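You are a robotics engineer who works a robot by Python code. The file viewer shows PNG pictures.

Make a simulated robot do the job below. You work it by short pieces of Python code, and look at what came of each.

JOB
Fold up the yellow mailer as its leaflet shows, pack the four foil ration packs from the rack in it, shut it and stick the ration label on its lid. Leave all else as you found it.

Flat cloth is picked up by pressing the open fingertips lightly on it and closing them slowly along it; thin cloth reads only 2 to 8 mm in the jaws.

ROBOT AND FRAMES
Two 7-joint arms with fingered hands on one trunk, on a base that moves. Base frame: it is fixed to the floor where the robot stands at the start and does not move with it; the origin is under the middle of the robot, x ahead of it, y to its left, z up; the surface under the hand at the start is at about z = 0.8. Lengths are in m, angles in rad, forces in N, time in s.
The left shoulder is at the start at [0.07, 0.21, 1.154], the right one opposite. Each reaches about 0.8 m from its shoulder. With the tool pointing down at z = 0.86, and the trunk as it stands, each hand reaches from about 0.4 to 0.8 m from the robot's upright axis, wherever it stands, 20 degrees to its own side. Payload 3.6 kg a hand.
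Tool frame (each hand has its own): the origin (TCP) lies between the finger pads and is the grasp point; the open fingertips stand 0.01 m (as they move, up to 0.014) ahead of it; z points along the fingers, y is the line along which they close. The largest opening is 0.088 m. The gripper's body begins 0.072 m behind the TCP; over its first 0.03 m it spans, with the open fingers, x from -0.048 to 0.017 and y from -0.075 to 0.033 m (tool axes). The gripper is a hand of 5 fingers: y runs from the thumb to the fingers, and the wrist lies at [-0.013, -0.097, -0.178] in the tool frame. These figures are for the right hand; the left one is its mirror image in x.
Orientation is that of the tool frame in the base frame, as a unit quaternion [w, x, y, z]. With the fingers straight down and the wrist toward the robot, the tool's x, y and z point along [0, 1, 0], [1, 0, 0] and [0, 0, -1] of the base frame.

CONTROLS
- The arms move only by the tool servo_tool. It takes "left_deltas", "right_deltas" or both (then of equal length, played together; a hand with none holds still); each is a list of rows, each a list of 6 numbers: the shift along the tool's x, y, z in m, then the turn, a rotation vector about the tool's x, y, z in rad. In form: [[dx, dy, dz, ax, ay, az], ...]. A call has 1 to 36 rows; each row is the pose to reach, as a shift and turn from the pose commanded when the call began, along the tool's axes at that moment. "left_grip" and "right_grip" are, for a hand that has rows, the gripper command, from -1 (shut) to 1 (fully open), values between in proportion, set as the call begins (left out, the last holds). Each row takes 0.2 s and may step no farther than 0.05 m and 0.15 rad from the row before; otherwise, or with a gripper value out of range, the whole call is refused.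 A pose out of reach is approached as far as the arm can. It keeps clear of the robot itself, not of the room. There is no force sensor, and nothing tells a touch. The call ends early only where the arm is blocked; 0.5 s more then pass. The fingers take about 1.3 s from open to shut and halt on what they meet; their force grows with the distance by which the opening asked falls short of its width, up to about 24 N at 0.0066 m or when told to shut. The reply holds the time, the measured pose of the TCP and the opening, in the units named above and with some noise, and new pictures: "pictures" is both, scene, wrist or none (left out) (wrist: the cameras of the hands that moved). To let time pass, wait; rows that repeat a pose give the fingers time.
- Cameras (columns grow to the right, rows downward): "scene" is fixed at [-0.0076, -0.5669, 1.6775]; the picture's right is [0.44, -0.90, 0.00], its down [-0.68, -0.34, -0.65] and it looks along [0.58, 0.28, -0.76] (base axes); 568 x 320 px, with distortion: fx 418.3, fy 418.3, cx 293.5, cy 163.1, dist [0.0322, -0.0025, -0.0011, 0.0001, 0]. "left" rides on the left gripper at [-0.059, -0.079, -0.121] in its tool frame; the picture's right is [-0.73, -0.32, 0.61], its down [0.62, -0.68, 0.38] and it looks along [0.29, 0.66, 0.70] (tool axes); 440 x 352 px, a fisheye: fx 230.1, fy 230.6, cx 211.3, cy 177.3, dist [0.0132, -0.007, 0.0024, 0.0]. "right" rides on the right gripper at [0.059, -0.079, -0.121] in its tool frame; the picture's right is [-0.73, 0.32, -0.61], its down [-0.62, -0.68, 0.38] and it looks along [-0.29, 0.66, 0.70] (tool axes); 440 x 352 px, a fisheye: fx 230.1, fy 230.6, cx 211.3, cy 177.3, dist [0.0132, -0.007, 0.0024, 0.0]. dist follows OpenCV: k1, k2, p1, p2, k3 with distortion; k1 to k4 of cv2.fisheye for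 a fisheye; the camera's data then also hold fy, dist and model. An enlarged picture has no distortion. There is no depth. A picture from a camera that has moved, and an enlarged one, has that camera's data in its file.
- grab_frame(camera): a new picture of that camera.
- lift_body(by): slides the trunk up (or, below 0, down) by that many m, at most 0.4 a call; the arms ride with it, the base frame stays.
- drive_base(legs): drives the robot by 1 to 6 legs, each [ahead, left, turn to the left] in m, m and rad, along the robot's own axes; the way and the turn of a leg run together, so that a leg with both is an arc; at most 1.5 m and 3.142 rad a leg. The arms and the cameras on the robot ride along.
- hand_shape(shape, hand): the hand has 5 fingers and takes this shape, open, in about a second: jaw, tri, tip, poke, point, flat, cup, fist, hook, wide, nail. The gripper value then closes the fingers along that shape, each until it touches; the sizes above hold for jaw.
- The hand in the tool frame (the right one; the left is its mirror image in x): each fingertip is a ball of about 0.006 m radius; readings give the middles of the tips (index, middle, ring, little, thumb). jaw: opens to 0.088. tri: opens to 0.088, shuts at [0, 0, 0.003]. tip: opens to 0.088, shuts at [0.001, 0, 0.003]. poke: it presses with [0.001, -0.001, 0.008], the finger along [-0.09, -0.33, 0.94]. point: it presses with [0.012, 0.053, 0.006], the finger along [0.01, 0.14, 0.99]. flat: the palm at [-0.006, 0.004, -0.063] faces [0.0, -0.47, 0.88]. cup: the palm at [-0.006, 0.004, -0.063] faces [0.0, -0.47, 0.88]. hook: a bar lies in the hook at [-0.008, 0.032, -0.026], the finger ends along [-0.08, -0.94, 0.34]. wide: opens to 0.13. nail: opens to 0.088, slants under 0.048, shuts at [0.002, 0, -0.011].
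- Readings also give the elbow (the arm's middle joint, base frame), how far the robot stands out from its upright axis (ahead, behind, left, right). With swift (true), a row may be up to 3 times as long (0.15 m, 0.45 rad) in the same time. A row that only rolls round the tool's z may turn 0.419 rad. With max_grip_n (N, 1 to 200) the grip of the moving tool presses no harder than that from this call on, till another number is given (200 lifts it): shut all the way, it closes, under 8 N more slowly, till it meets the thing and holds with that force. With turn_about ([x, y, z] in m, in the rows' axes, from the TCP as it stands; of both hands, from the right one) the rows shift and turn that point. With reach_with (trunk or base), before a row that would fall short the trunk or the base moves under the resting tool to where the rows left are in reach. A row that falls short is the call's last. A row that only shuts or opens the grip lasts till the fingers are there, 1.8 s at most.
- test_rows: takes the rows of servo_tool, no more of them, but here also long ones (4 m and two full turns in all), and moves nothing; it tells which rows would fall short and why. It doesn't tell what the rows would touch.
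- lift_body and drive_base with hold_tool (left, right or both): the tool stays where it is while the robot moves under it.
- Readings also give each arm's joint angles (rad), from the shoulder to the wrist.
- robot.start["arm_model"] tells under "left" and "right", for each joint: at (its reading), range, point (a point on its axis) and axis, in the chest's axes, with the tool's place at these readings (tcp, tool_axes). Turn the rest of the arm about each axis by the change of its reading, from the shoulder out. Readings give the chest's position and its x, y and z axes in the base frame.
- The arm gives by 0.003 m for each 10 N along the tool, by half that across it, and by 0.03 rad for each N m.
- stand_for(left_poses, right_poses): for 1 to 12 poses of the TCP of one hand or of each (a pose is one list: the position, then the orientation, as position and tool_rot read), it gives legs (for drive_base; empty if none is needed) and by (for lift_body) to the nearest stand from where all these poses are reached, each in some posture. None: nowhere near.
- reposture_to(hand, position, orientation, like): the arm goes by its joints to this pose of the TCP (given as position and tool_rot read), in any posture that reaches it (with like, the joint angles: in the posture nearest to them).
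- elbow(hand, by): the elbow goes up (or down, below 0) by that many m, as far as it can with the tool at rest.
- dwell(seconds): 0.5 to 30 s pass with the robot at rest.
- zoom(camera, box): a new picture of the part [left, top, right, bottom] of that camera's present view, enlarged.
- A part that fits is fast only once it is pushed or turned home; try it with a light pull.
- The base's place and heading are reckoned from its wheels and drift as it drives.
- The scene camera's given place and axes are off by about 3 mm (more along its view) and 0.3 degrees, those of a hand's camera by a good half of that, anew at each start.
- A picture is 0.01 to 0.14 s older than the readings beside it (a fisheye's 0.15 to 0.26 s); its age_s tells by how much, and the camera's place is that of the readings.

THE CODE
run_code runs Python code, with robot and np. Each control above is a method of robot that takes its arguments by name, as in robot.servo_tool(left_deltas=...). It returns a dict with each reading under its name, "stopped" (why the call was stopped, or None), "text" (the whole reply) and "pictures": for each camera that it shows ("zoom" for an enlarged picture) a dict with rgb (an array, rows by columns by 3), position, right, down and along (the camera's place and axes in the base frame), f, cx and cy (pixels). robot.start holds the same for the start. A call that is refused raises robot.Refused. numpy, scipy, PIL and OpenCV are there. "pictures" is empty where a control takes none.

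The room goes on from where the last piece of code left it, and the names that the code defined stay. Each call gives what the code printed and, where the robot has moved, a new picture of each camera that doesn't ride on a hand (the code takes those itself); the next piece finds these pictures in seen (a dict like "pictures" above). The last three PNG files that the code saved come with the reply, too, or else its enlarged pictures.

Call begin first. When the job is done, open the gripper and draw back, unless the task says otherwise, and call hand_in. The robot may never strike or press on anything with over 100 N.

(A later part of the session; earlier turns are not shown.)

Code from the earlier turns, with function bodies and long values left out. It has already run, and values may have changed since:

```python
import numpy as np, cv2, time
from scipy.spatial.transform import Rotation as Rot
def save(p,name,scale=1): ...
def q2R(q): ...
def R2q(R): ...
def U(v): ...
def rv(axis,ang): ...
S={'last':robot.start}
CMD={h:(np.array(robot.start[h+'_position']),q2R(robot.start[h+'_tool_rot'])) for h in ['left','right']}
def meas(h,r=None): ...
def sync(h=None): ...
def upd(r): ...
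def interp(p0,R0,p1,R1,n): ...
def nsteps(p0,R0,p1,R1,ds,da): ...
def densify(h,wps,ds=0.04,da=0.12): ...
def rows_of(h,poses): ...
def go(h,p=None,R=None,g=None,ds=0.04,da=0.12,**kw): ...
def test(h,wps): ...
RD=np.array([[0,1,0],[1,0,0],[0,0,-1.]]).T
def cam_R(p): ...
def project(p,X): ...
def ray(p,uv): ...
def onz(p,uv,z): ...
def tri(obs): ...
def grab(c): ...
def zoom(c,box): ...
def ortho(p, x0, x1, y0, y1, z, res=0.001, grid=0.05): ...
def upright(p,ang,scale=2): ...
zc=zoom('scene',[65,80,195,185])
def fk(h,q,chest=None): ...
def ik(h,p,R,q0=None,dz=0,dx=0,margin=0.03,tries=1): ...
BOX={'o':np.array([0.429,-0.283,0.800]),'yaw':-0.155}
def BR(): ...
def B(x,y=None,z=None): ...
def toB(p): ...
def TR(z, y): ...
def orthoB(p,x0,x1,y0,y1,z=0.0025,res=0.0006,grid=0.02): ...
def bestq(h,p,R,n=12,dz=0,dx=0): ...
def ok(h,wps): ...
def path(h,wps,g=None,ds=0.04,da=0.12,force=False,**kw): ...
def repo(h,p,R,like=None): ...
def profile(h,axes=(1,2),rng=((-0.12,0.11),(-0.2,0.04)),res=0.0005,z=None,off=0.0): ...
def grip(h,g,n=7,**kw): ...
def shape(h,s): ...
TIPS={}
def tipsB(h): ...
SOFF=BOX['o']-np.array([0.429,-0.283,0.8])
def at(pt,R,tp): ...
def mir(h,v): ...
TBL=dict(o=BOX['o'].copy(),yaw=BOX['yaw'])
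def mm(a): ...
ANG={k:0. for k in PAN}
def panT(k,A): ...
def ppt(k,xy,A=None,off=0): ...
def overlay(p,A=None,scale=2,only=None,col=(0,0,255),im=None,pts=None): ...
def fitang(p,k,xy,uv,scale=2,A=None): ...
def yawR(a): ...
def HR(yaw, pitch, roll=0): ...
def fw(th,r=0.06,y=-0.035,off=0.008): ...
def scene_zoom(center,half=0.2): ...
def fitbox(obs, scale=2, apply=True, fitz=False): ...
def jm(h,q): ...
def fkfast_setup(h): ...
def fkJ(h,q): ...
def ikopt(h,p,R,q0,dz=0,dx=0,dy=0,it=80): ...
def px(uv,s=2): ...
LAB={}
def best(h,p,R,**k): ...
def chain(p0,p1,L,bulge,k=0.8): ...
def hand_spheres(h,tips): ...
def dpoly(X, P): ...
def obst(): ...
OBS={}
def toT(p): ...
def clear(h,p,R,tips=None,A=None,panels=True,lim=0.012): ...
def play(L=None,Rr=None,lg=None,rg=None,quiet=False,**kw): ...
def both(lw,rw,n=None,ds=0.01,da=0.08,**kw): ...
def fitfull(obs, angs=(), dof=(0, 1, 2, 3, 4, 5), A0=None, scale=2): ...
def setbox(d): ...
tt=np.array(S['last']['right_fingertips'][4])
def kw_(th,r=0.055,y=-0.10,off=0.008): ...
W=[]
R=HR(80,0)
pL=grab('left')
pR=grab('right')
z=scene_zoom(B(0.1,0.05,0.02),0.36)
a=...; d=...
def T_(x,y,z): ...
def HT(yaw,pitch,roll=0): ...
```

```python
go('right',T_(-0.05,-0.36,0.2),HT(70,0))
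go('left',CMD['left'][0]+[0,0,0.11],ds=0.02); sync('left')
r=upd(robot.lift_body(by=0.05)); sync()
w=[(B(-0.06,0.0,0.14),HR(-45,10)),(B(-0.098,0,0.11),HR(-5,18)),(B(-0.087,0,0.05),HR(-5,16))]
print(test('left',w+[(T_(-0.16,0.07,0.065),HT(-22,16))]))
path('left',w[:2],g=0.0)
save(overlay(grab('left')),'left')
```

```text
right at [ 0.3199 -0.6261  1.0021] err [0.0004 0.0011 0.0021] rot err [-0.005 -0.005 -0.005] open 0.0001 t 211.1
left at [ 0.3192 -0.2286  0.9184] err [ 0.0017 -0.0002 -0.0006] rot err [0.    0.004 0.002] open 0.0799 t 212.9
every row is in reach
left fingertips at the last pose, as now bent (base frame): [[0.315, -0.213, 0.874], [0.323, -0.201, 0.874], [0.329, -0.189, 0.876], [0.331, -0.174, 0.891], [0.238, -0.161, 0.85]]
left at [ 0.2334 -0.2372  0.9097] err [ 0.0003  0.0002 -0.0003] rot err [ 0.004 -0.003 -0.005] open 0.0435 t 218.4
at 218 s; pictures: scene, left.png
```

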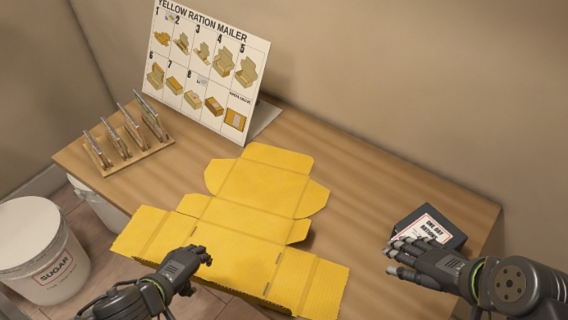

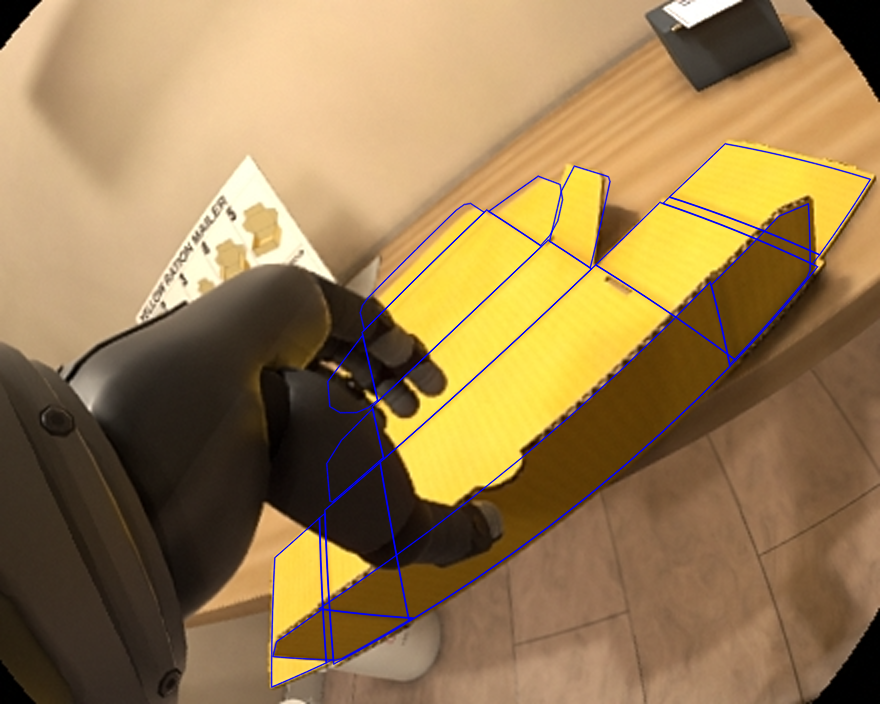

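```python
path('left',w[2:],ds=0.015)
grip('left',-1,n=8,max_grip_n=24)
go('left',B(-0.087,0,0.062),ds=0.006)
go('left',T_(-0.154,0.072,0.062),HT(-22,16),ds=0.005,da=0.03)
go('left',T_(-0.154,0.072,0.05),ds=0.006)
pL=grab('left'); pR=grab('right'); save(pR,'right',2); save(pL,'left',2)
```

```text
left at [ 0.2431 -0.2356  0.8498] err [-0.0009  0.0004 -0.0002] rot err [ 0.004 -0.    -0.002] open 0.0435 t 220.0
left at [ 0.2436 -0.2358  0.8495] err [-0.0004  0.0002 -0.0005] rot err [ 0.006  0.001 -0.005] open 0.0002 t 223.2
left at [ 0.2444 -0.2335  0.8613] err [ 0.0004  0.0025 -0.0007] rot err [ 0.005  0.003 -0.005] open 0.0002 t 224.1
left at [ 0.2841 -0.1839  0.8621] err [0.0006 0.0005 0.0001] rot err [ 0.004 -0.003  0.004] open 0.0002 t 229.5
left at [ 0.2849 -0.1844  0.8495] err [ 0.0014 -0.     -0.0005] rot err [ 0.003 -0.006  0.   ] open 0.0002 t 230.5
at 230 s; pictures: scene, right.png, left.png
```

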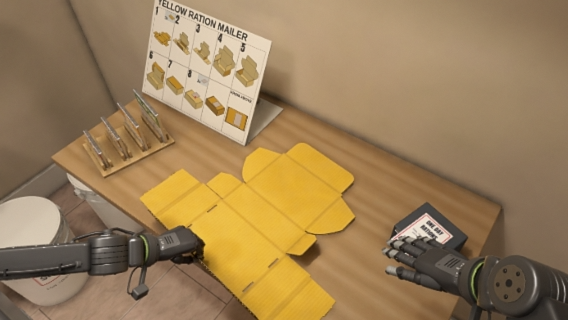

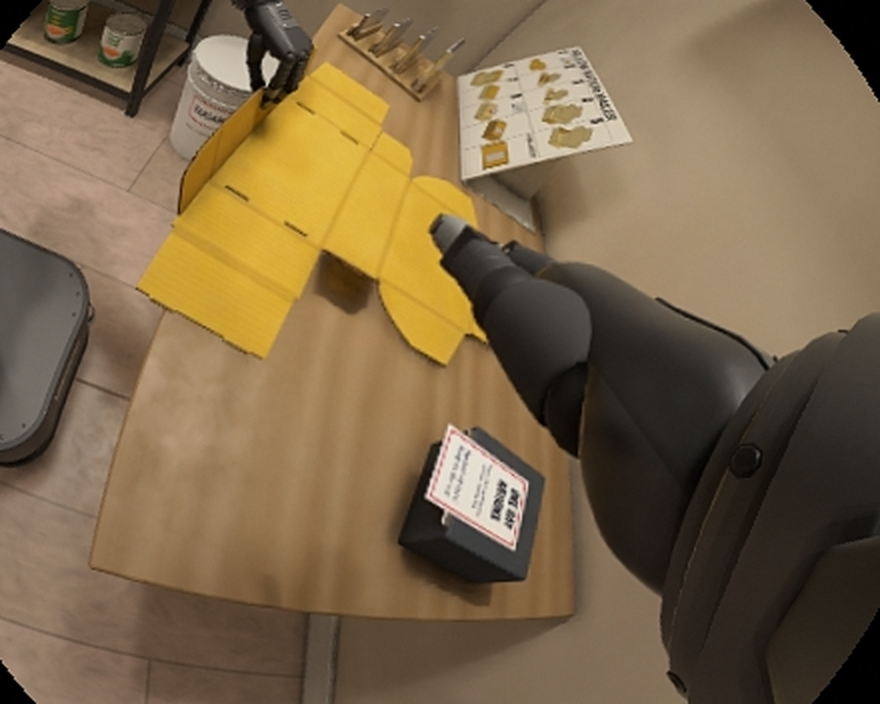

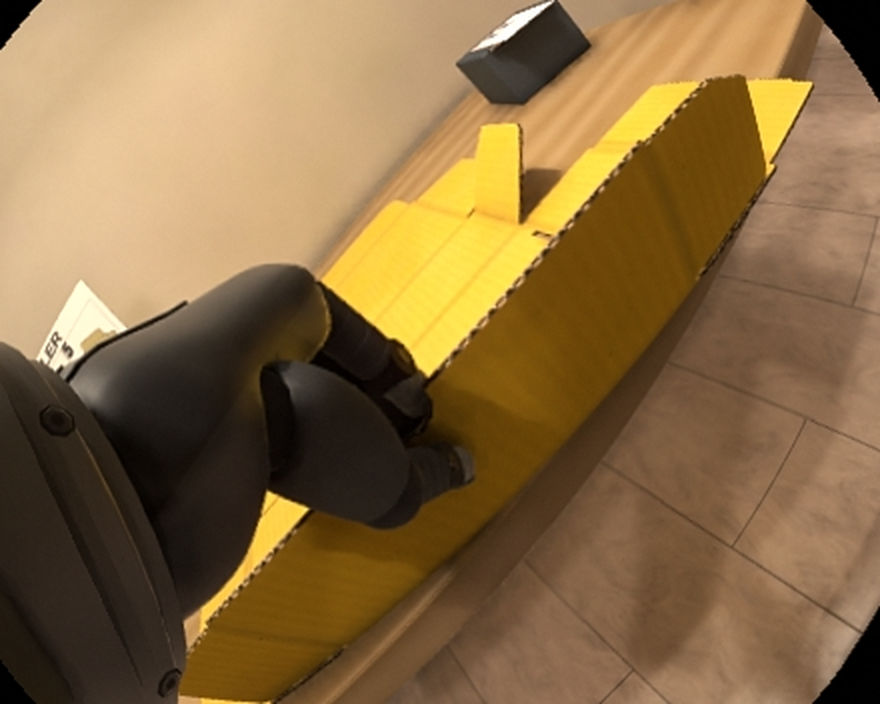

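```python
grip('left',0.0)
go('left',CMD['left'][0]+[0,0,0.06],ds=0.02)
BOX['o']=T_(-0.07,0.05,0); BOX['yaw']=TBL['yaw']-np.radians(15)
d,a=fitfull([(pR,'base',(-40,-109),(236,193)),(pR,'base',(40,-109),(296,229)),(pR,'base',(-40,109),(307,106)),(pR,'base',(40,109),(348,136)),(pR,'iR',(68,-270),(263,359)),(pR,'iR',(-68,-270),(137,286)),(pR,'dR',(263,-170),(446,365)),(pL,'iR',(-68,-270),(813,82)),(pL,'eKR',(80,-182),(519,124)),(pL,'eKR',(130,-182),(482,126))],angs=['K','eKR'],dof=(0,1,5))
setbox(d); ANG.update(K=a['K'],eKR=a['eKR']); print(toT(BOX['o']),np.degrees(BOX['yaw']-TBL['yaw']))
go('left',B(0.0,0.04,0.12),HR(-75,0))
shape('left','wide'); print(S['last']['left_fingertips'])
shape('right','jaw')
r=upd(robot.lift_body(by=-0.09,hold_tool='both')); print(r['chest position'])
save(overlay(grab('left')),'left')
```

```text
left at [ 0.2855 -0.1834  0.8484] err [ 0.002   0.001  -0.0016] rot err [ 0.002 -0.004  0.   ] open 0.0441 t 233.2
left at [ 0.2823 -0.1838  0.9073] err [-0.0012  0.0006 -0.0027] rot err [ 0.006 -0.002  0.   ] open 0.0441 t 234.4
mm [-7.7  8.9  0. ] deg [0.  0.  7.2] {'K': 2.3, 'eKR': 46.8} res [-1. -1. -0.  1. -3.  2.  1.  2.  1.  0. -2.  1.  0. -1. -0.  2. -1.  0.  1.  0.]
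[-0.0751  0.0606  0.    ] -7.782187210089177
left at [ 0.3717 -0.1668  0.92  ] err [0.0006 0.0027 0.    ] rot err [-0.    -0.006 -0.001] open 0.0441 t 236.9
[[-0.0041, 0.0699, -0.0117], [0.0092, 0.068, -0.0087], [0.0228, 0.0657, -0.0099], [0.0369, 0.0603, -0.0259], [0.002, -0.0698, -0.0128]]
[-0.1212, -0.2927, 1.2142]
at 241 s; pictures: scene, left.png
```

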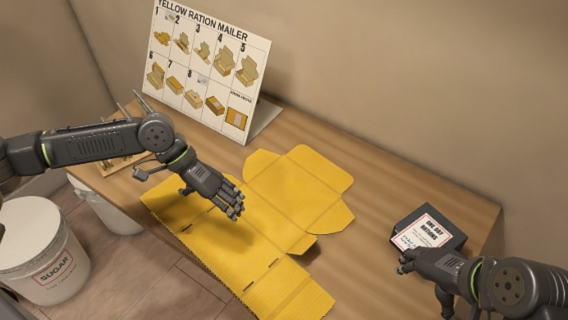

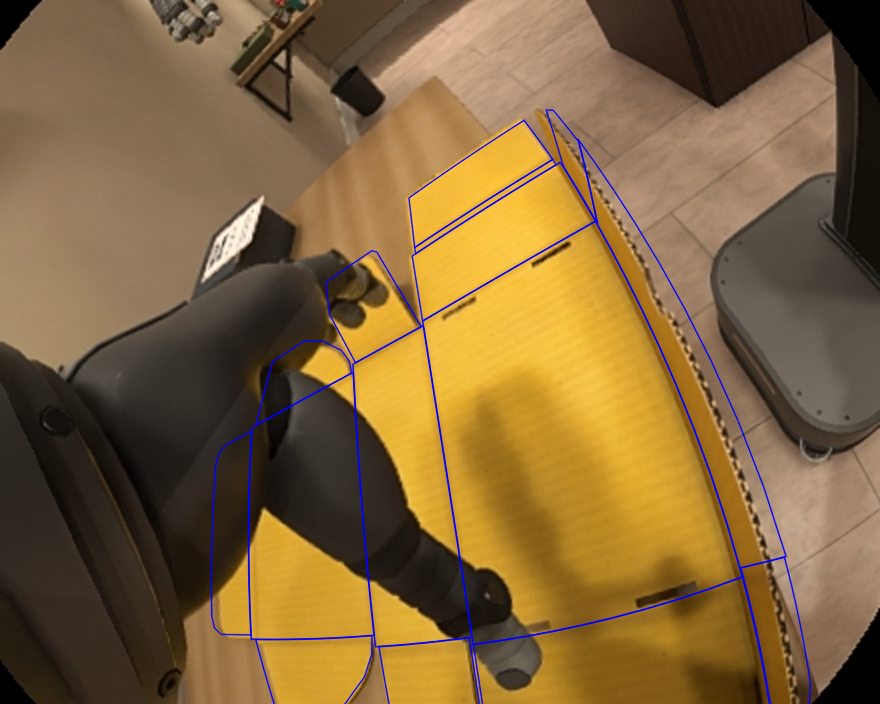

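```python
ANG['F']=81
def Ry(a): return BR()@rv([0,1,0],np.radians(a))@BR().T
def earpose(th,al,rho,l=0.047,r=0.04,dyaw=0):
    p=ppt('eKR',[0.075+r,-0.112-l],{**ANG,'K':th,'eKR':al}); return B(p),Ry(-rho)@HR(90+dyaw,90-al)
shut=mir('right',TIPS['jaw',-1]); 
PLh=(B(0.012,0.025,-0.003),HR(-82,0))
for th,al,rho in [(2,65,0),(10,80,5),(30,85,18),(50,85,32),(65,85,42),(80,85,50)]:
    p,R=earpose(th,al,rho); A={'K':th,'eKR':al}
    C,r_,nm=hand_spheres('right',shut); C2,r2,_=hand_spheres('left',S['last']['left_fingertips'])
    dd=(np.linalg.norm((C@R.T+p)[:,None]-(C2@PLh[1].T+PLh[0])[None],axis=2)-r_[:,None]-r2[None]).min()
    print(th,clear('right',p,R,shut,A=A),'|',clear('left',*PLh,A=A,lim=0.01),'| hands',round(dd,3),best('right',p,R)[1:3])
```

```text
2 eKR:index-7 | table:middle2 base:middle-2 | hands 0.094 (np.float64(1.6570014716248905e-16), np.float64(0.7964732393923242))
10 eKR:index-7 | table:middle2 base:middle-2 | hands 0.08 (np.float64(7.033998881952434e-16), np.float64(0.7836942522522592))
30 eKR:index-7 | table:middle2 base:middle-2 | hands 0.069 (np.float64(6.438231684870799e-16), np.float64(0.8586462928945142))
50 eKR:index-7 | table:middle2 base:middle-2 | hands 0.065 (np.float64(1.1739862079479962e-16), np.float64(0.7576363208500603))
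65 eKR:index-7 | table:middle2 base:middle-2 | hands 0.058 (np.float64(2.6703474716024767e-16), np.float64(0.669845947245824))
80 eKR:index-7 | table:middle2 base:middle-2 | hands 0.053 (np.float64(2.4835037038225095e-16), np.float64(0.6391528621032294))
at 241 s; pictures: none, as the robot has not moved
```

```python
def force(h):
    p,R=meas(h); w=Rot.from_matrix(R@CMD[h][1].T).as_rotvec(); print(h,'err(box)',((p-CMD[h][0])@BR()*1000).round(1),'rot',(w@BR()).round(3))
go('left',B(0.015,0.008,0.02),HR(-82,-1),ds=0.03)
for z in [0.0,-0.005,-0.010,-0.014]:
    go('left',B(0.015,0.008,z),ds=0.005,quiet=True); force('left'); print(tipsB('left')[[0,1,2,4]].ravel())
p,R=earpose(2,55,0,l=0.10); path('right',[(p+[0,0,0.05],R),(p,R)],g=0.25)
p,R=earpose(2,55,0); path('right',[(p,R)],ds=0.012)
save(overlay(grab('right')),'right'); save(overlay(grab('left')),'left')
```

```text
left at [ 0.3782 -0.2013  0.818 ] err [ 0.0019  0.0031 -0.002 ] rot err [ 0.002 -0.005 -0.001] open 0.1298 t 241.9
left err(box) [-0.   2.7  0. ] rot [ 0.004 -0.004 -0.001]
[ 0.0206 -0.0593  0.0103  0.0336 -0.0592  0.0094  0.0478 -0.057   0.0128  0.0037  0.081   0.0141]
left err(box) [0.2 2.4 1.2] rot [-0.012 -0.009  0.001]
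[ 0.0209 -0.0595  0.0075  0.0342 -0.0602  0.0088  0.0481 -0.0571  0.0102  0.0037  0.0808  0.0092]
left err(box) [-0.2  0.9  4.9] rot [-0.023 -0.014  0.001]
[ 0.0204 -0.0608  0.0071  0.034  -0.0618  0.0077  0.0476 -0.0584  0.0099  0.0046  0.0796  0.0076]
left err(box) [0.1 2.8 8.3] rot [-0.03  -0.02   0.003]
[ 0.0185 -0.0608  0.0088  0.0347 -0.0604  0.0083  0.048  -0.0564  0.0099  0.0045  0.0812  0.007 ]
right at [ 0.416  -0.4036  0.8835] err [-0.0025 -0.0014 -0.0018] rot err [0.006 0.004 0.002] open 0.055 t 248.8
right at [ 0.4238 -0.3723  0.8416] err [-0.0049  0.0012 -0.0003] rot err [0.006 0.004 0.002] open 0.055 t 250.3
at 250 s; pictures: scene, right.png, left.png
```

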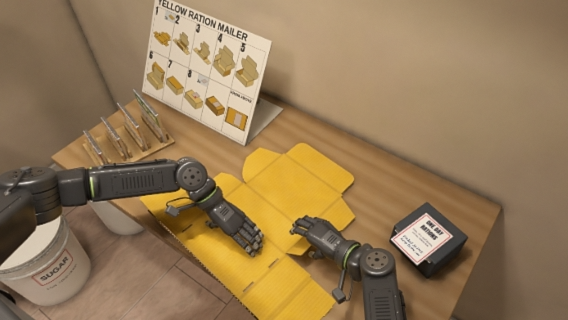

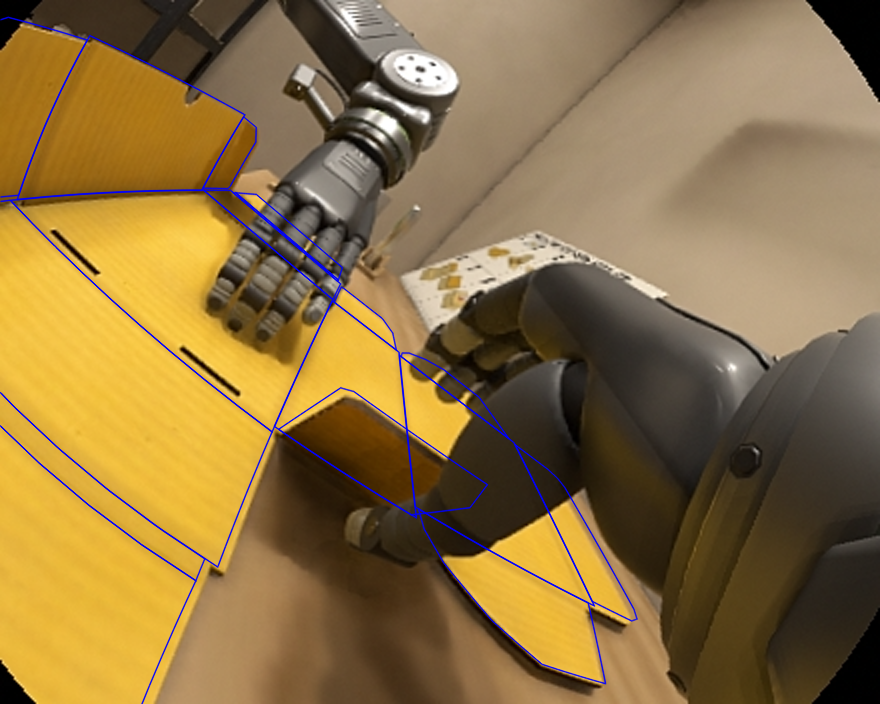

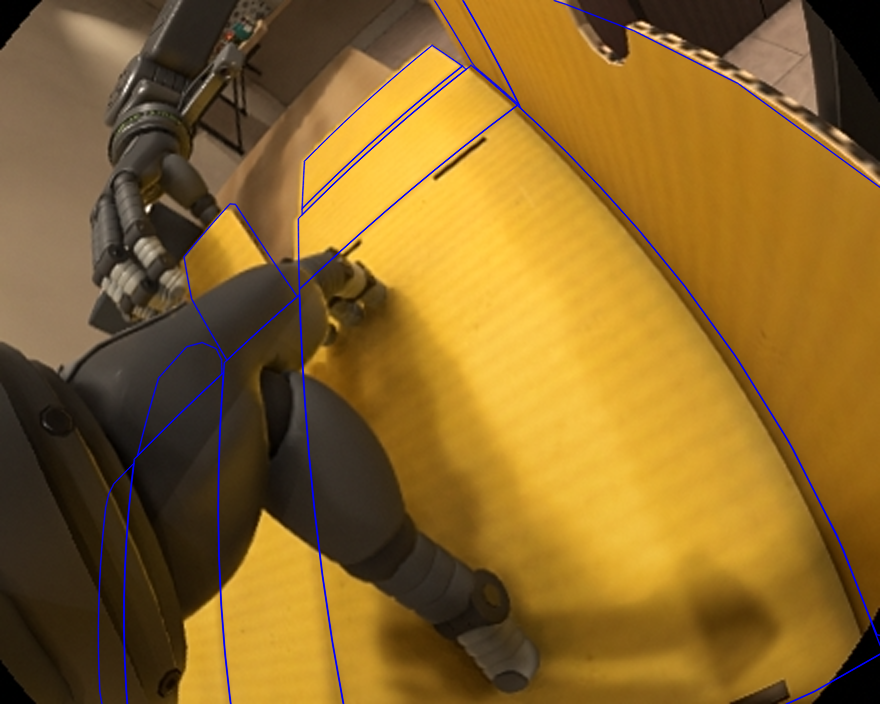

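```python
go('left',B(0.015,0.008,-0.019),ds=0.005,quiet=True); force('left')
sync('right')
path('right',[earpose(1,65,0),earpose(1,78,0)],ds=0.008)
grip('right',-1,n=8,max_grip_n=24); print(tipsB('right')[[0,1,2,4]])
path('right',[earpose(10,82,5),earpose(20,85,11),earpose(32,85,19)],ds=0.004); force('right'); force('left')
A={'K':30,'eKR':85}
save(overlay(grab('right'),A),'right'); save(overlay(grab('left'),A),'left')
```

```text
left err(box) [ 0.   0.6 13. ] rot [-0.035 -0.023  0.001]
right at [ 0.4337 -0.3565  0.8496] err [-0.0004  0.0007  0.0009] rot err [-0.001 -0.     0.006] open 0.0553 t 252.7
right at [ 0.4357 -0.3594  0.8503] err [ 0.0016 -0.0022  0.0016] rot err [-0.001 -0.002  0.006] open 0.0002 t 256.8
[[ 0.1119 -0.1268  0.0488]
 [ 0.125  -0.1258  0.0479]
 [ 0.1394 -0.1247  0.0503]
 [ 0.1167 -0.1371  0.0457]]
right at [ 0.4101 -0.3446  0.8637] err [ 0.0032 -0.0015  0.0008] rot err [-0.005 -0.005  0.005] open 0.0002 t 259.4
right err(box) [ 3.4 -0.5  0.8] rot [-0.003 -0.006  0.005]
left err(box) [ 0.2  0.3 13.2] rot [-0.035 -0.023 -0.001]
at 259 s; pictures: scene, right.png, left.png
```

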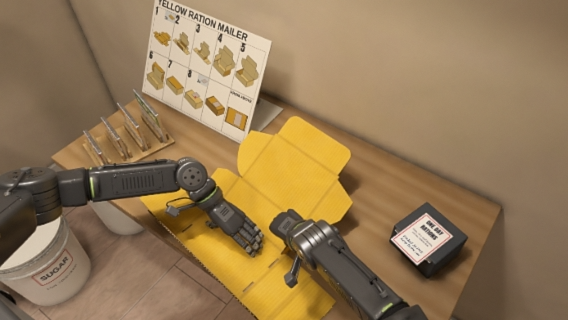

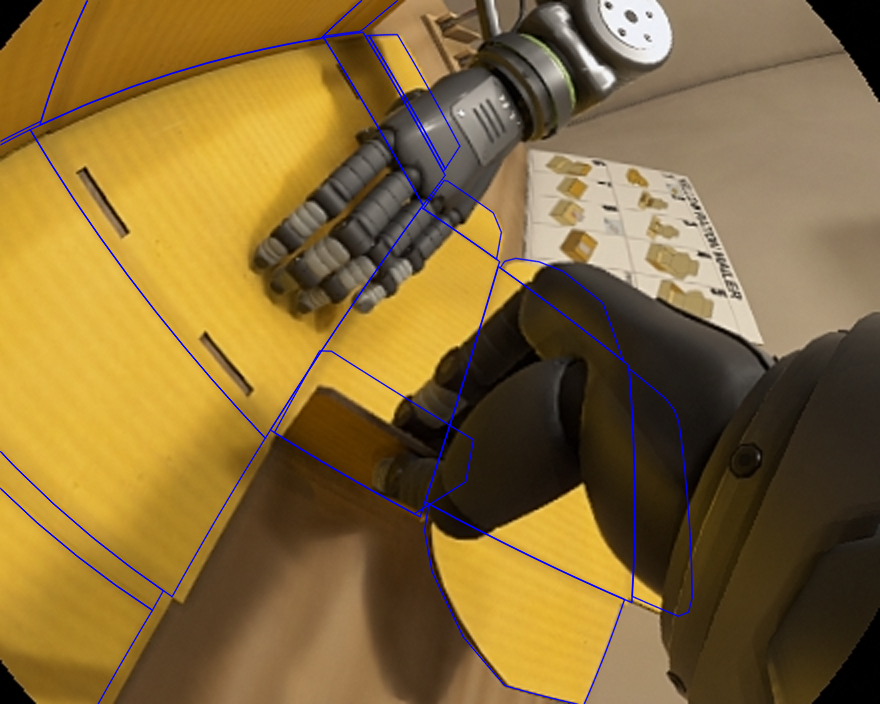

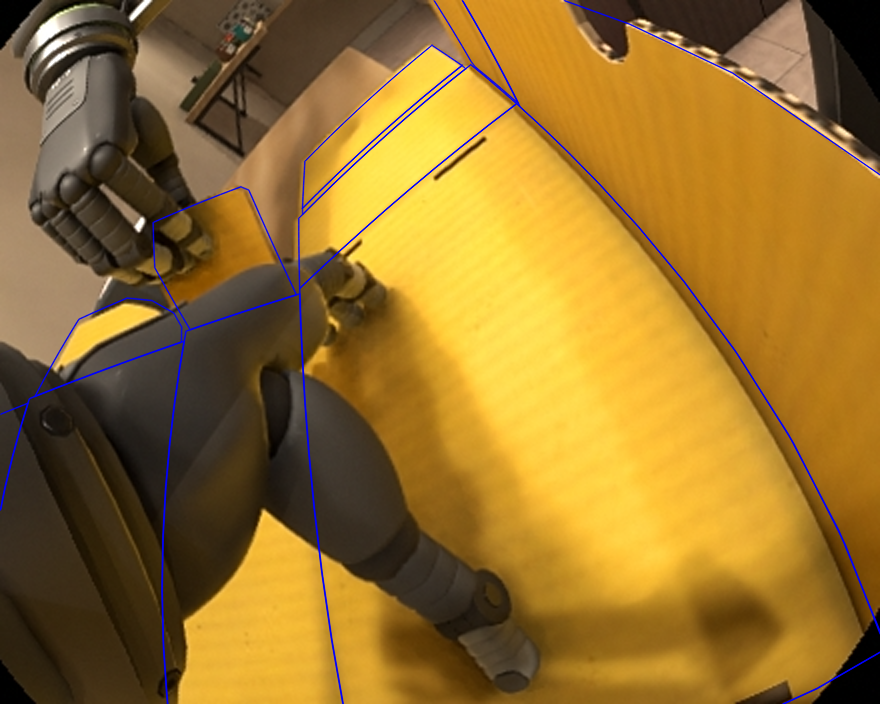

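```python
path('right',[earpose(t,82,0.68*t-3) for t in range(40,89,8)],ds=0.004); force('right'); force('left')
A={'K':85,'eKR':80}
save(overlay(grab('right'),A),'right'); save(overlay(grab('left'),A),'left')
```

```text
right at [ 0.3566 -0.3293  0.8477] err [0.0023 0.0006 0.0041] rot err [-0.007 -0.009  0.004] open 0.0002 t 264.2
right err(box) [2.  1.3 4.1] rot [-0.004 -0.011  0.004]
left err(box) [-0.5  0.3 13.2] rot [-0.035 -0.025 -0.003]
at 264 s; pictures: scene, right.png, left.png
```

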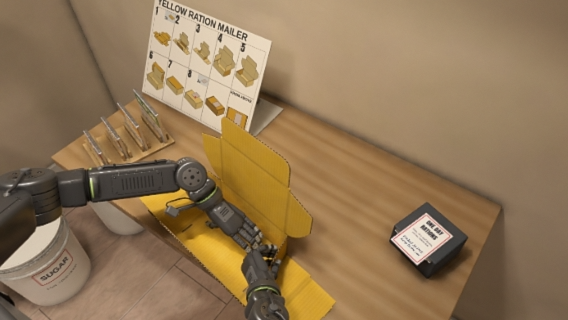

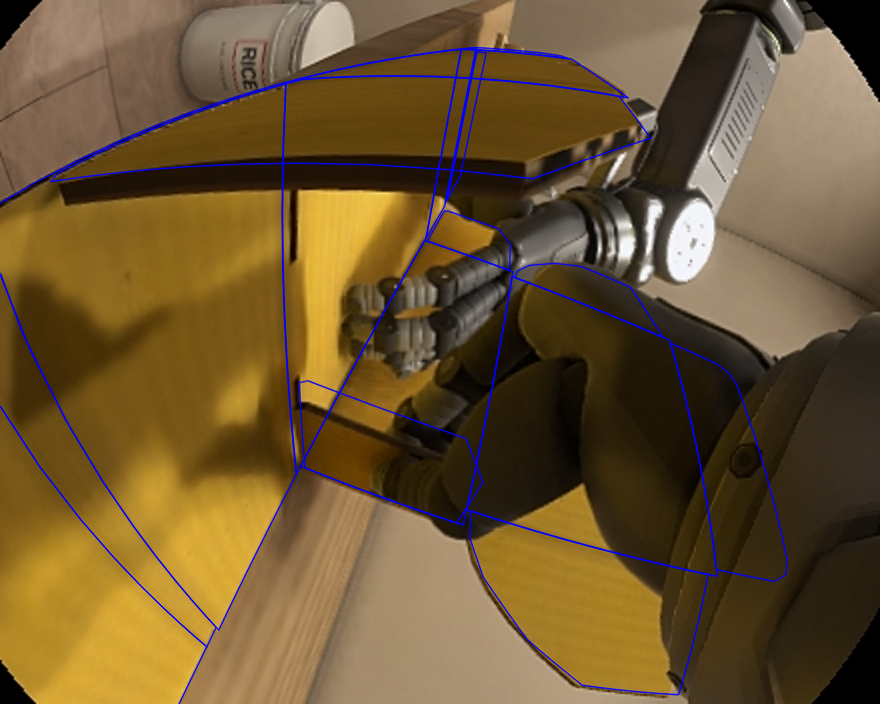

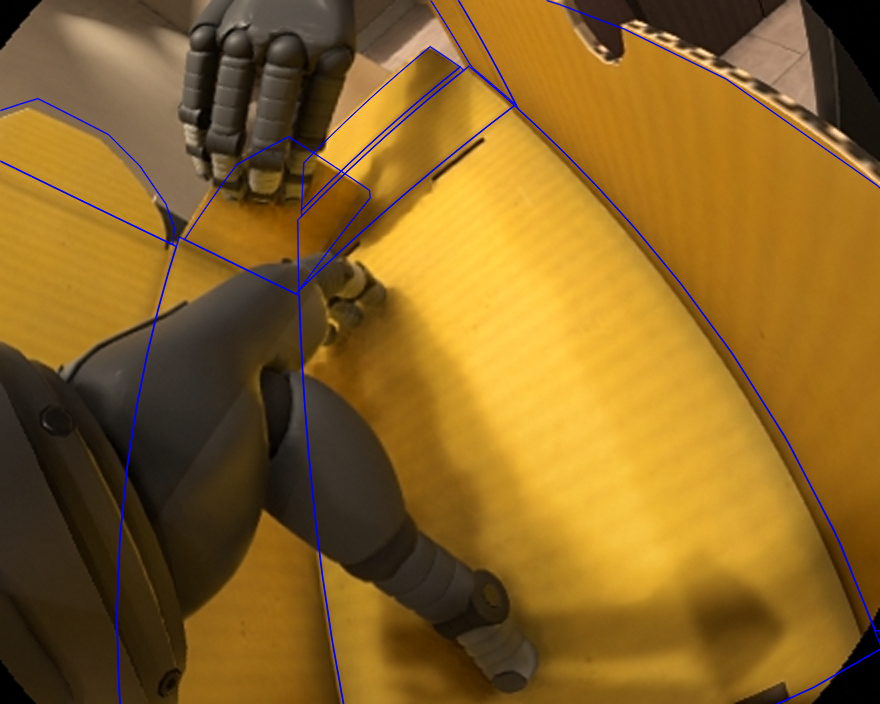

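```python
path('right',[earpose(t,82,0.68*t-3) for t in range(80,49,-8)]+[earpose(50,62,31)],ds=0.006)
grip('right',0.7)
tf=np.array(S['last']['right_fingertips'][1]); Rk=Ry(-25)@HR(90,12)
A={'K':48,'eKR':55}
save(overlay(grab('right'),A),'right'); save(overlay(grab('left'),A),'left')
W=[(at(ppt('eKR',[0.118,-0.16],{**ANG,'K':46,'eKR':al},0.008),Rk,tf),Rk) for al in [70,55,40,25,10,0]]
for (p,R),al in zip(W,[70,55,40,25,10,0]): print(al,clear('right',p,R,A={'K':46,'eKR':al}))
```

```text
right at [ 0.3874 -0.3561  0.8617] err [ 0.0002 -0.0001  0.0024] rot err [-0.006 -0.002  0.003] open 0.0002 t 267.2
right at [ 0.3894 -0.3557  0.8586] err [ 0.0022  0.0003 -0.0007] rot err [-0.002  0.001  0.001] open 0.0761 t 271.0
70 eKR:ring-1
55 eKR:ring-1
40 eKR:ring-2
25 eKR:ring-2
10 eKR:ring-2
0 table:thumb12 eKR:ring-2
at 271 s; pictures: scene, right.png, left.png
```

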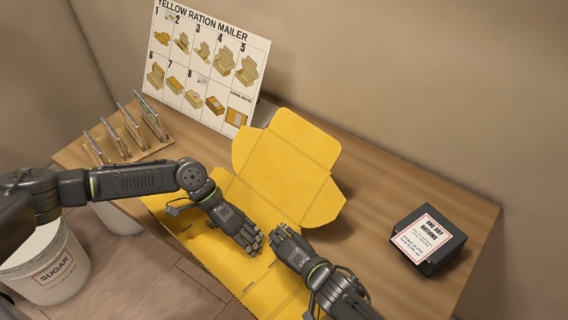

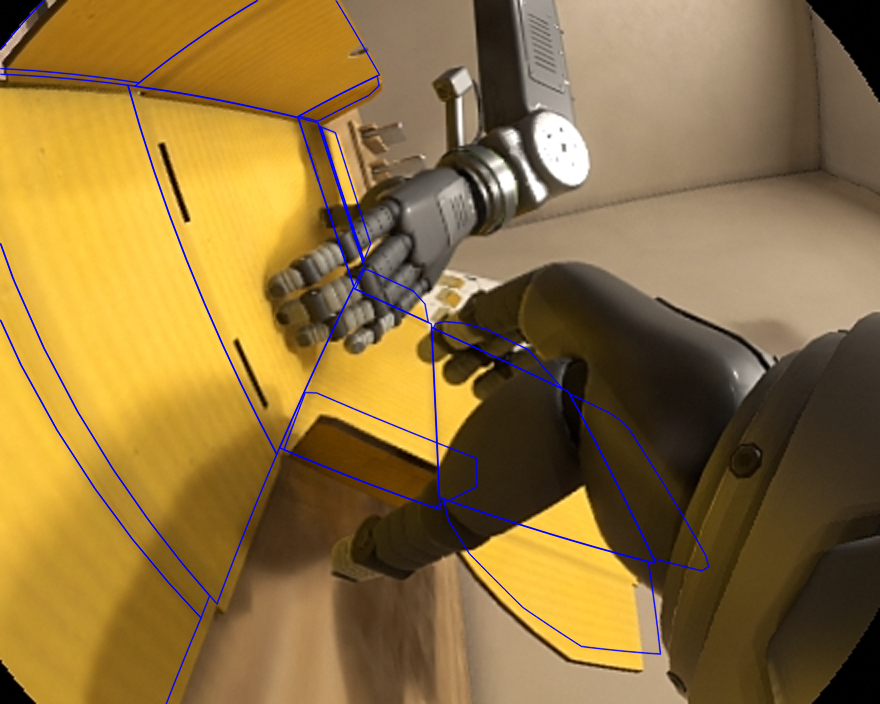

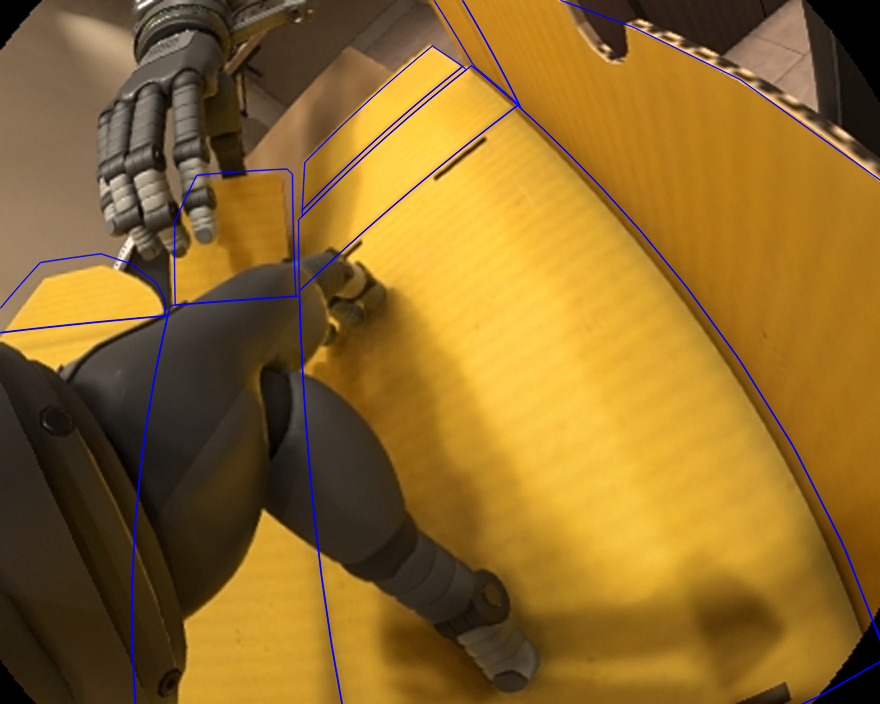

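```python
Rk=Ry(-22)@HR(90,5)
W=[(at(ppt('eKR',[0.115,-0.16],{**ANG,'K':k,'eKR':al},0.007),Rk,tf),Rk) for k,al in [(43,75),(43,55),(42,40),(40,25),(38,10),(37,-3)]]
print(clear('right',*W[-1],A={'K':37,'eKR':-3}))
path('right',W,ds=0.006); force('right')
A={'K':37,'eKR':0}; save(overlay(grab('left'),A),'z1')
upd(robot.dwell(seconds=1.0))
path('right',[W[-3],(W[-3][0]+B(-0.01,-0.05,0.07)-B(0,0,0),Rk)],ds=0.015)
A={'K':43,'eKR':20}; pL=grab('left'); pR=grab('right')
save(overlay(pR,A),'right'); save(overlay(pL,A),'left')
```

```text
eKR:ring-1
right at [ 0.3939 -0.4301  0.8261] err [0.0008 0.0006 0.0003] rot err [-0.001 -0.002  0.006] open 0.0765 t 275.3
right err(box) [0.6 0.8 0.3] rot [-0.    -0.002  0.006]
right at [ 0.3576 -0.4624  0.9154] err [0.0012 0.0014 0.0012] rot err [-0.003 -0.004  0.005] open 0.0757 t 278.5
at 279 s; pictures: scene, z1.png, right.png, left.png
```

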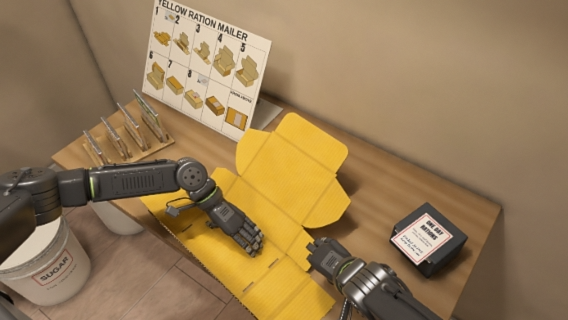

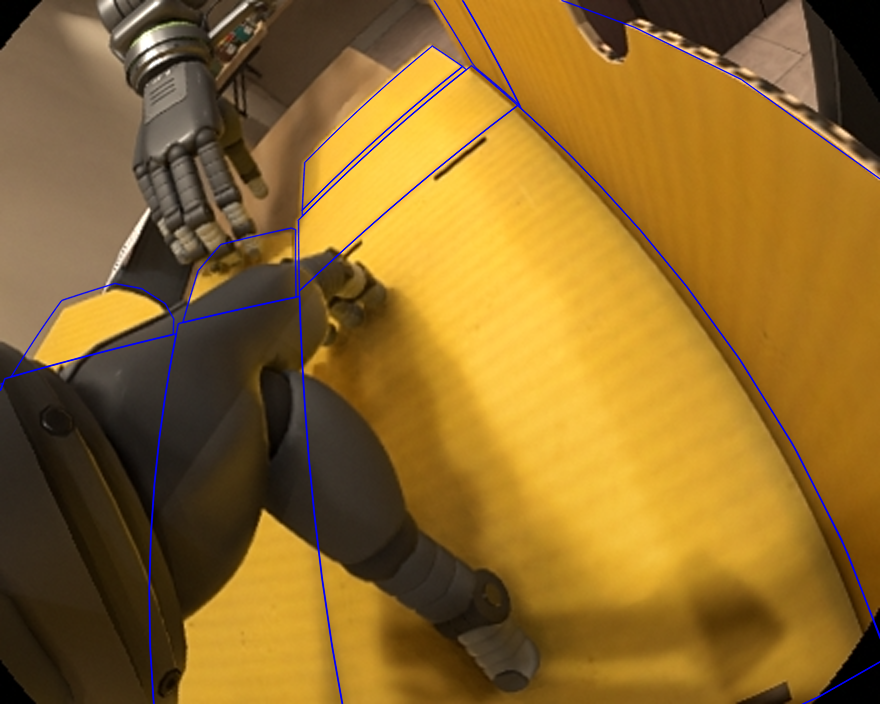

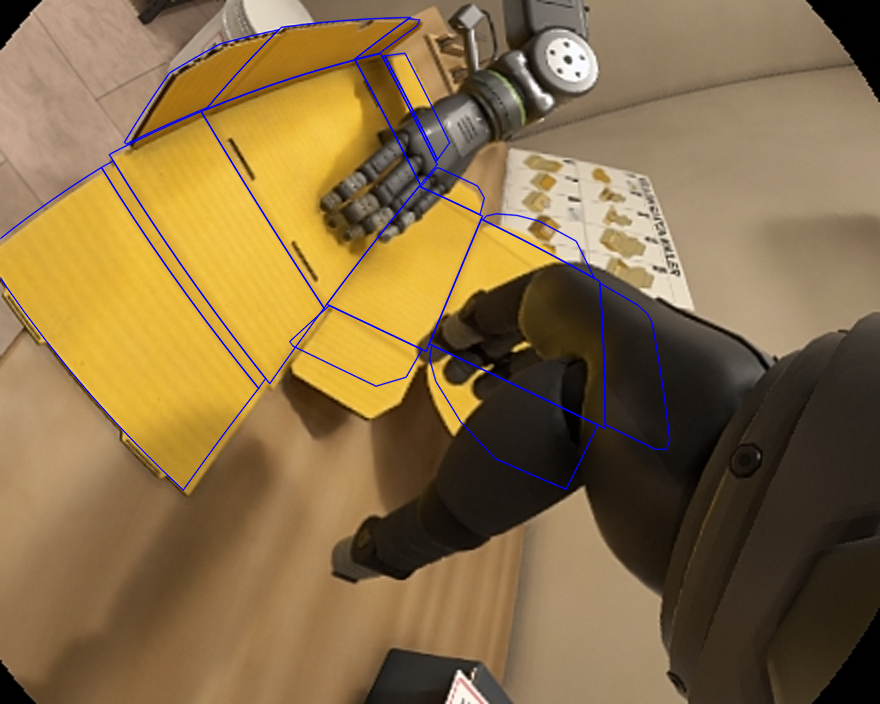

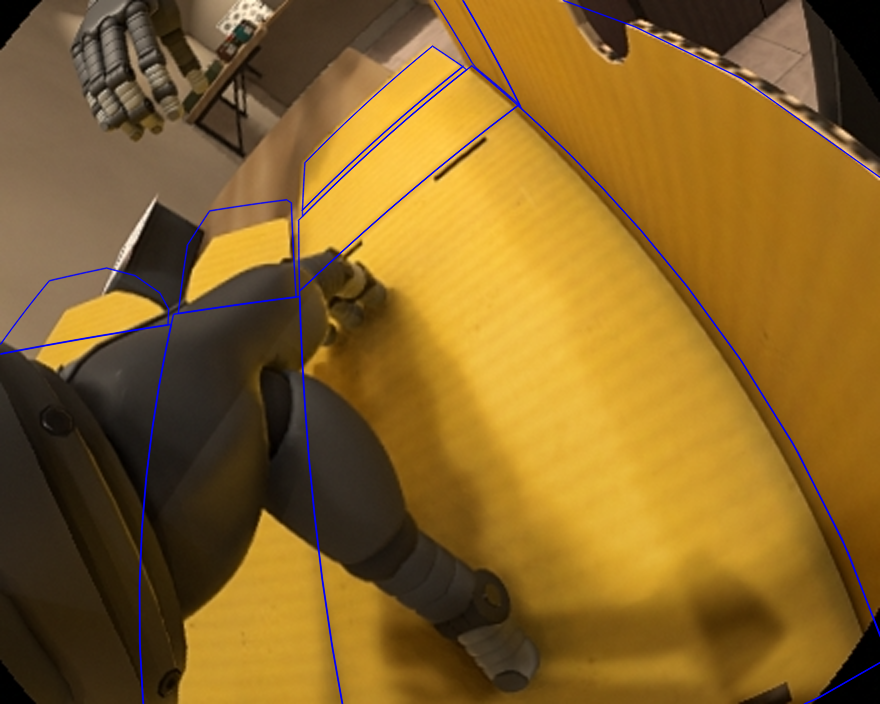

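```python
ANG.update(K=36,eKR=8)
shape('right','flat'); tt=np.array(S['last']['right_fingertips'][4]); print(S['last']['right_fingertips'])
PLs=(B(-0.033,0.222,-0.003),HR(-86,0))
for th,ld in [(36,0),(90,8),(120,10),(143,12)]: print(th,clear('left',*PLs,A={'K':th,'lid':ld},lim=0.02))
print(best('left',*PLs)[1:3])
def kpose(th,ld,y,yw,pt,r=0.10):
    A={**ANG,'K':th,'lid':ld}; R=HR(yw,pt); return at(ppt('lid',[0.075+r,y],A,-0.008),R,tt),R
KW=[(36,0,-0.19,88,10),(38,0,-0.14,88,10),(48,2,-0.10,86,10),(60,5,-0.085,85,8),(75,7,-0.08,85,5),(90,8,-0.08,85,3),(105,9,-0.08,85,0),(120,10,-0.08,85,0),(132,11,-0.08,85,0),(143,12,-0.08,85,0)]
for k in KW:
    p,R=kpose(*k); print(k,clear('right',p,R,A={'K':k[0],'lid':k[1]}),best('right',p,R)[1:3],best('right',p,R,dx=0.06)[1:3])
```

```text
[[0.0101, 0.0797, -0.0196], [-0.0092, 0.084, -0.0109], [-0.0267, 0.0774, -0.0148], [-0.0449, 0.0609, -0.0278], [0.0403, 0.043, -0.0377]]
36 table:thumb3 sL:middle-1 iL:thumb16
90 table:thumb3 sL:middle-1 iL:thumb16
120 table:thumb3 sL:middle-1 iL:thumb16
143 table:thumb3 eKL:little1 dL:middle9 sL:middle-1 iL:thumb16
(np.float64(3.3306690738754696e-16), np.float64(0.28798068713085945))
(36, 0, -0.19, 88, 10) dR:index10 (np.float64(0.01033556310533782), np.float64(0.01366748089927966)) (np.float64(3.775166431889533e-16), np.float64(0.6685220941347223))
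(38, 0, -0.14, 88, 10) dR:palm-6 (np.float64(0.01369620028248862), np.float64(0.0)) (np.float64(3.554447978966673e-16), np.float64(0.7022929994809899))
(48, 2, -0.1, 86, 10) lid:thumb0 dR:palm-11 (np.float64(0.050536181852236725), np.float64(0.28773543440669247)) (np.float64(9.591012975455156e-16), np.float64(0.7687552815351517))
(60, 5, -0.085, 85, 8) lid:thumb0 dR:palm-4 (np.float64(5.933171786092501e-15), np.float64(0.5792236721851468)) (np.float64(6.206335383118183e-17), np.float64(0.7536322903582361))
(75, 7, -0.08, 85, 5) lid:thumb0 dR:thumb6 (np.float64(4.182122933872269e-16), np.float64(0.6690417868584326)) (np.float64(1.498303070619016e-16), np.float64(0.7627615202221676))
(90, 8, -0.08, 85, 3) lid:thumb0 dR:thumb7 (np.float64(5.007675267240983e-16), np.float64(0.6799913556574029)) (np.float64(2.653389841872202e-16), np.float64(0.7515821671028773))
(105, 9, -0.08, 85, 0) lid:thumb0 dR:thumb8 (np.float64(1.2738115944464653e-16), np.float64(0.6800143550309334)) (np.float64(4.577566798522237e-16), np.float64(0.7156416054415247))
(120, 10, -0.08, 85, 0) lid:thumb0 dR:thumb9 (np.float64(1.298611723169814e-16), np.float64(0.7076647307419924)) (np.float64(2.55987824628e-16), np.float64(0.7190119459571815))
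(132, 11, -0.08, 85, 0) K:index8 lid:thumb0 dR:thumb9 (np.float64(2.9504581591051765e-16), np.float64(0.7246760514649572)) (np.float64(2.931631350771792e-16), np.float64(0.7213189624852772))
(143, 12, -0.08, 85, 0) K:index0 lid:thumb0 dR:thumb9 (np.float64(3.635477168592509e-16), np.float64(0.7382528522260153)) (np.float64(1.3742689153563553e-16), np.float64(0.7249002553761329))
at 279 s; pictures: scene
```

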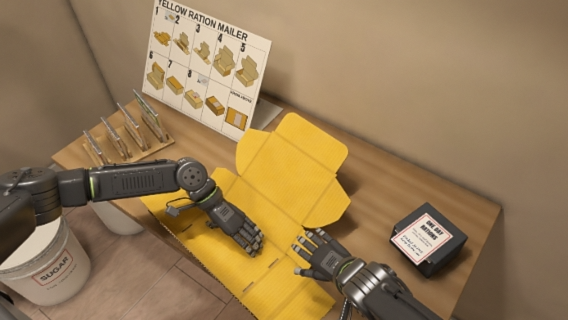

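```python
zc2=dict(zc); zc2['position']=zc['position']+SOFF
PK={}
for n,bot,top,far in [('rice',(785,381),(730,212),(590,57)),('oats',(672,427),(611,283),(494,138)),('cocoa',(548,474),(495,357),(398,223)),('bar',(436,532),(387,444),(296,305))]:
    b=onz(zc2,px(bot),0.809)[0]
    zs=np.arange(0.85,0.97,0.001); ds=[np.linalg.norm(onz(zc2,px(top),z_)[0][:2]-b[:2]) for z_ in zs]; zt=zs[np.argmin(ds)]
    a=onz(zc2,px(top),zt)[0]; f=onz(zc2,px(far),zt)[0]; PK[n]=(a,f); print(n,toT(a),toT(f),np.linalg.norm(a-f).round(4),min(ds).round(4))
    OBS[n]=np.array([a,f,[f[0],f[1],0.8],[a[0],a[1],0.8]])
OBS['leaflet']=np.array([[0.655,-0.087,0.8],[0.72,0.33,0.8],[0.80,0.32,1.08],[0.735,-0.10,1.08]])+SOFF
print(clear('left',*PLs,lim=0.06,panels=False))
print(best('left',*PLs,dz=-0.04)[1:],best('right',*kpose(*KW[2]),dz=-0.04)[1:3])
```

```text
rice [0.0735 0.413  0.116 ] [0.1092 0.5433 0.116 ] 0.1351 0.0008
oats [0.0215 0.4358 0.102 ] [0.0547 0.5514 0.102 ] 0.1203 0.0016
cocoa [-0.0288  0.4592  0.085 ] [0.0016 0.5611 0.085 ] 0.1064 0.0004
bar [-0.0814  0.4736  0.068 ] [-0.0507  0.5748  0.068 ] 0.1057 0.001
table:thumb3
(np.float64(2.884444029575346e-16), np.float64(0.27060024702150365), array([-0.2758,  0.2742,  0.3225])) (np.float64(5.828818538003331e-14), np.float64(0.5549798056035563))
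at 279 s; pictures: none, as the robot has not moved
```

```python
go('left',B(0.015,0.008,0.0),ds=0.008,quiet=True)
go('left',B(0.0,0.01,0.07),ds=0.02); sync()
r=upd(robot.lift_body(by=-0.04,hold_tool='both')); print(r['chest position']); sync()
path('left',[(B(-0.02,0.20,0.07),HR(-86,-1)),(B(-0.033,0.215,0.02),HR(-86,-1))],g=0.8)
print(S['last']['left_fingertips'],tipsB('left'))
save(overlay(grab('left')),'left'); save(overlay(grab('right')),'right')
```

```text
left at [ 0.3602 -0.1971  0.8685] err [-0.0023  0.0011 -0.0015] rot err [ 0.002 -0.005  0.001] open 0.1299 t 282.1
[-0.1223, -0.2907, 1.1746]
left at [0.3925 0.0087 0.8157] err [ 0.0028  0.0011 -0.0043] rot err [0.001 0.002 0.003] open 0.1172 t 285.9
[[-0.0054, 0.0629, -0.0065], [0.0091, 0.0643, -0.0056], [0.0235, 0.0645, -0.0094], [0.0367, 0.0608, -0.0278], [0.0002, -0.0659, -0.007]] [[-0.0314  0.1536  0.0211]
 [-0.0169  0.1533  0.0201]
 [-0.0025  0.154   0.0239]
 [ 0.0105  0.1584  0.0423]
 [-0.0352  0.2824  0.0239]]
at 286 s; pictures: scene, left.png, right.png
```

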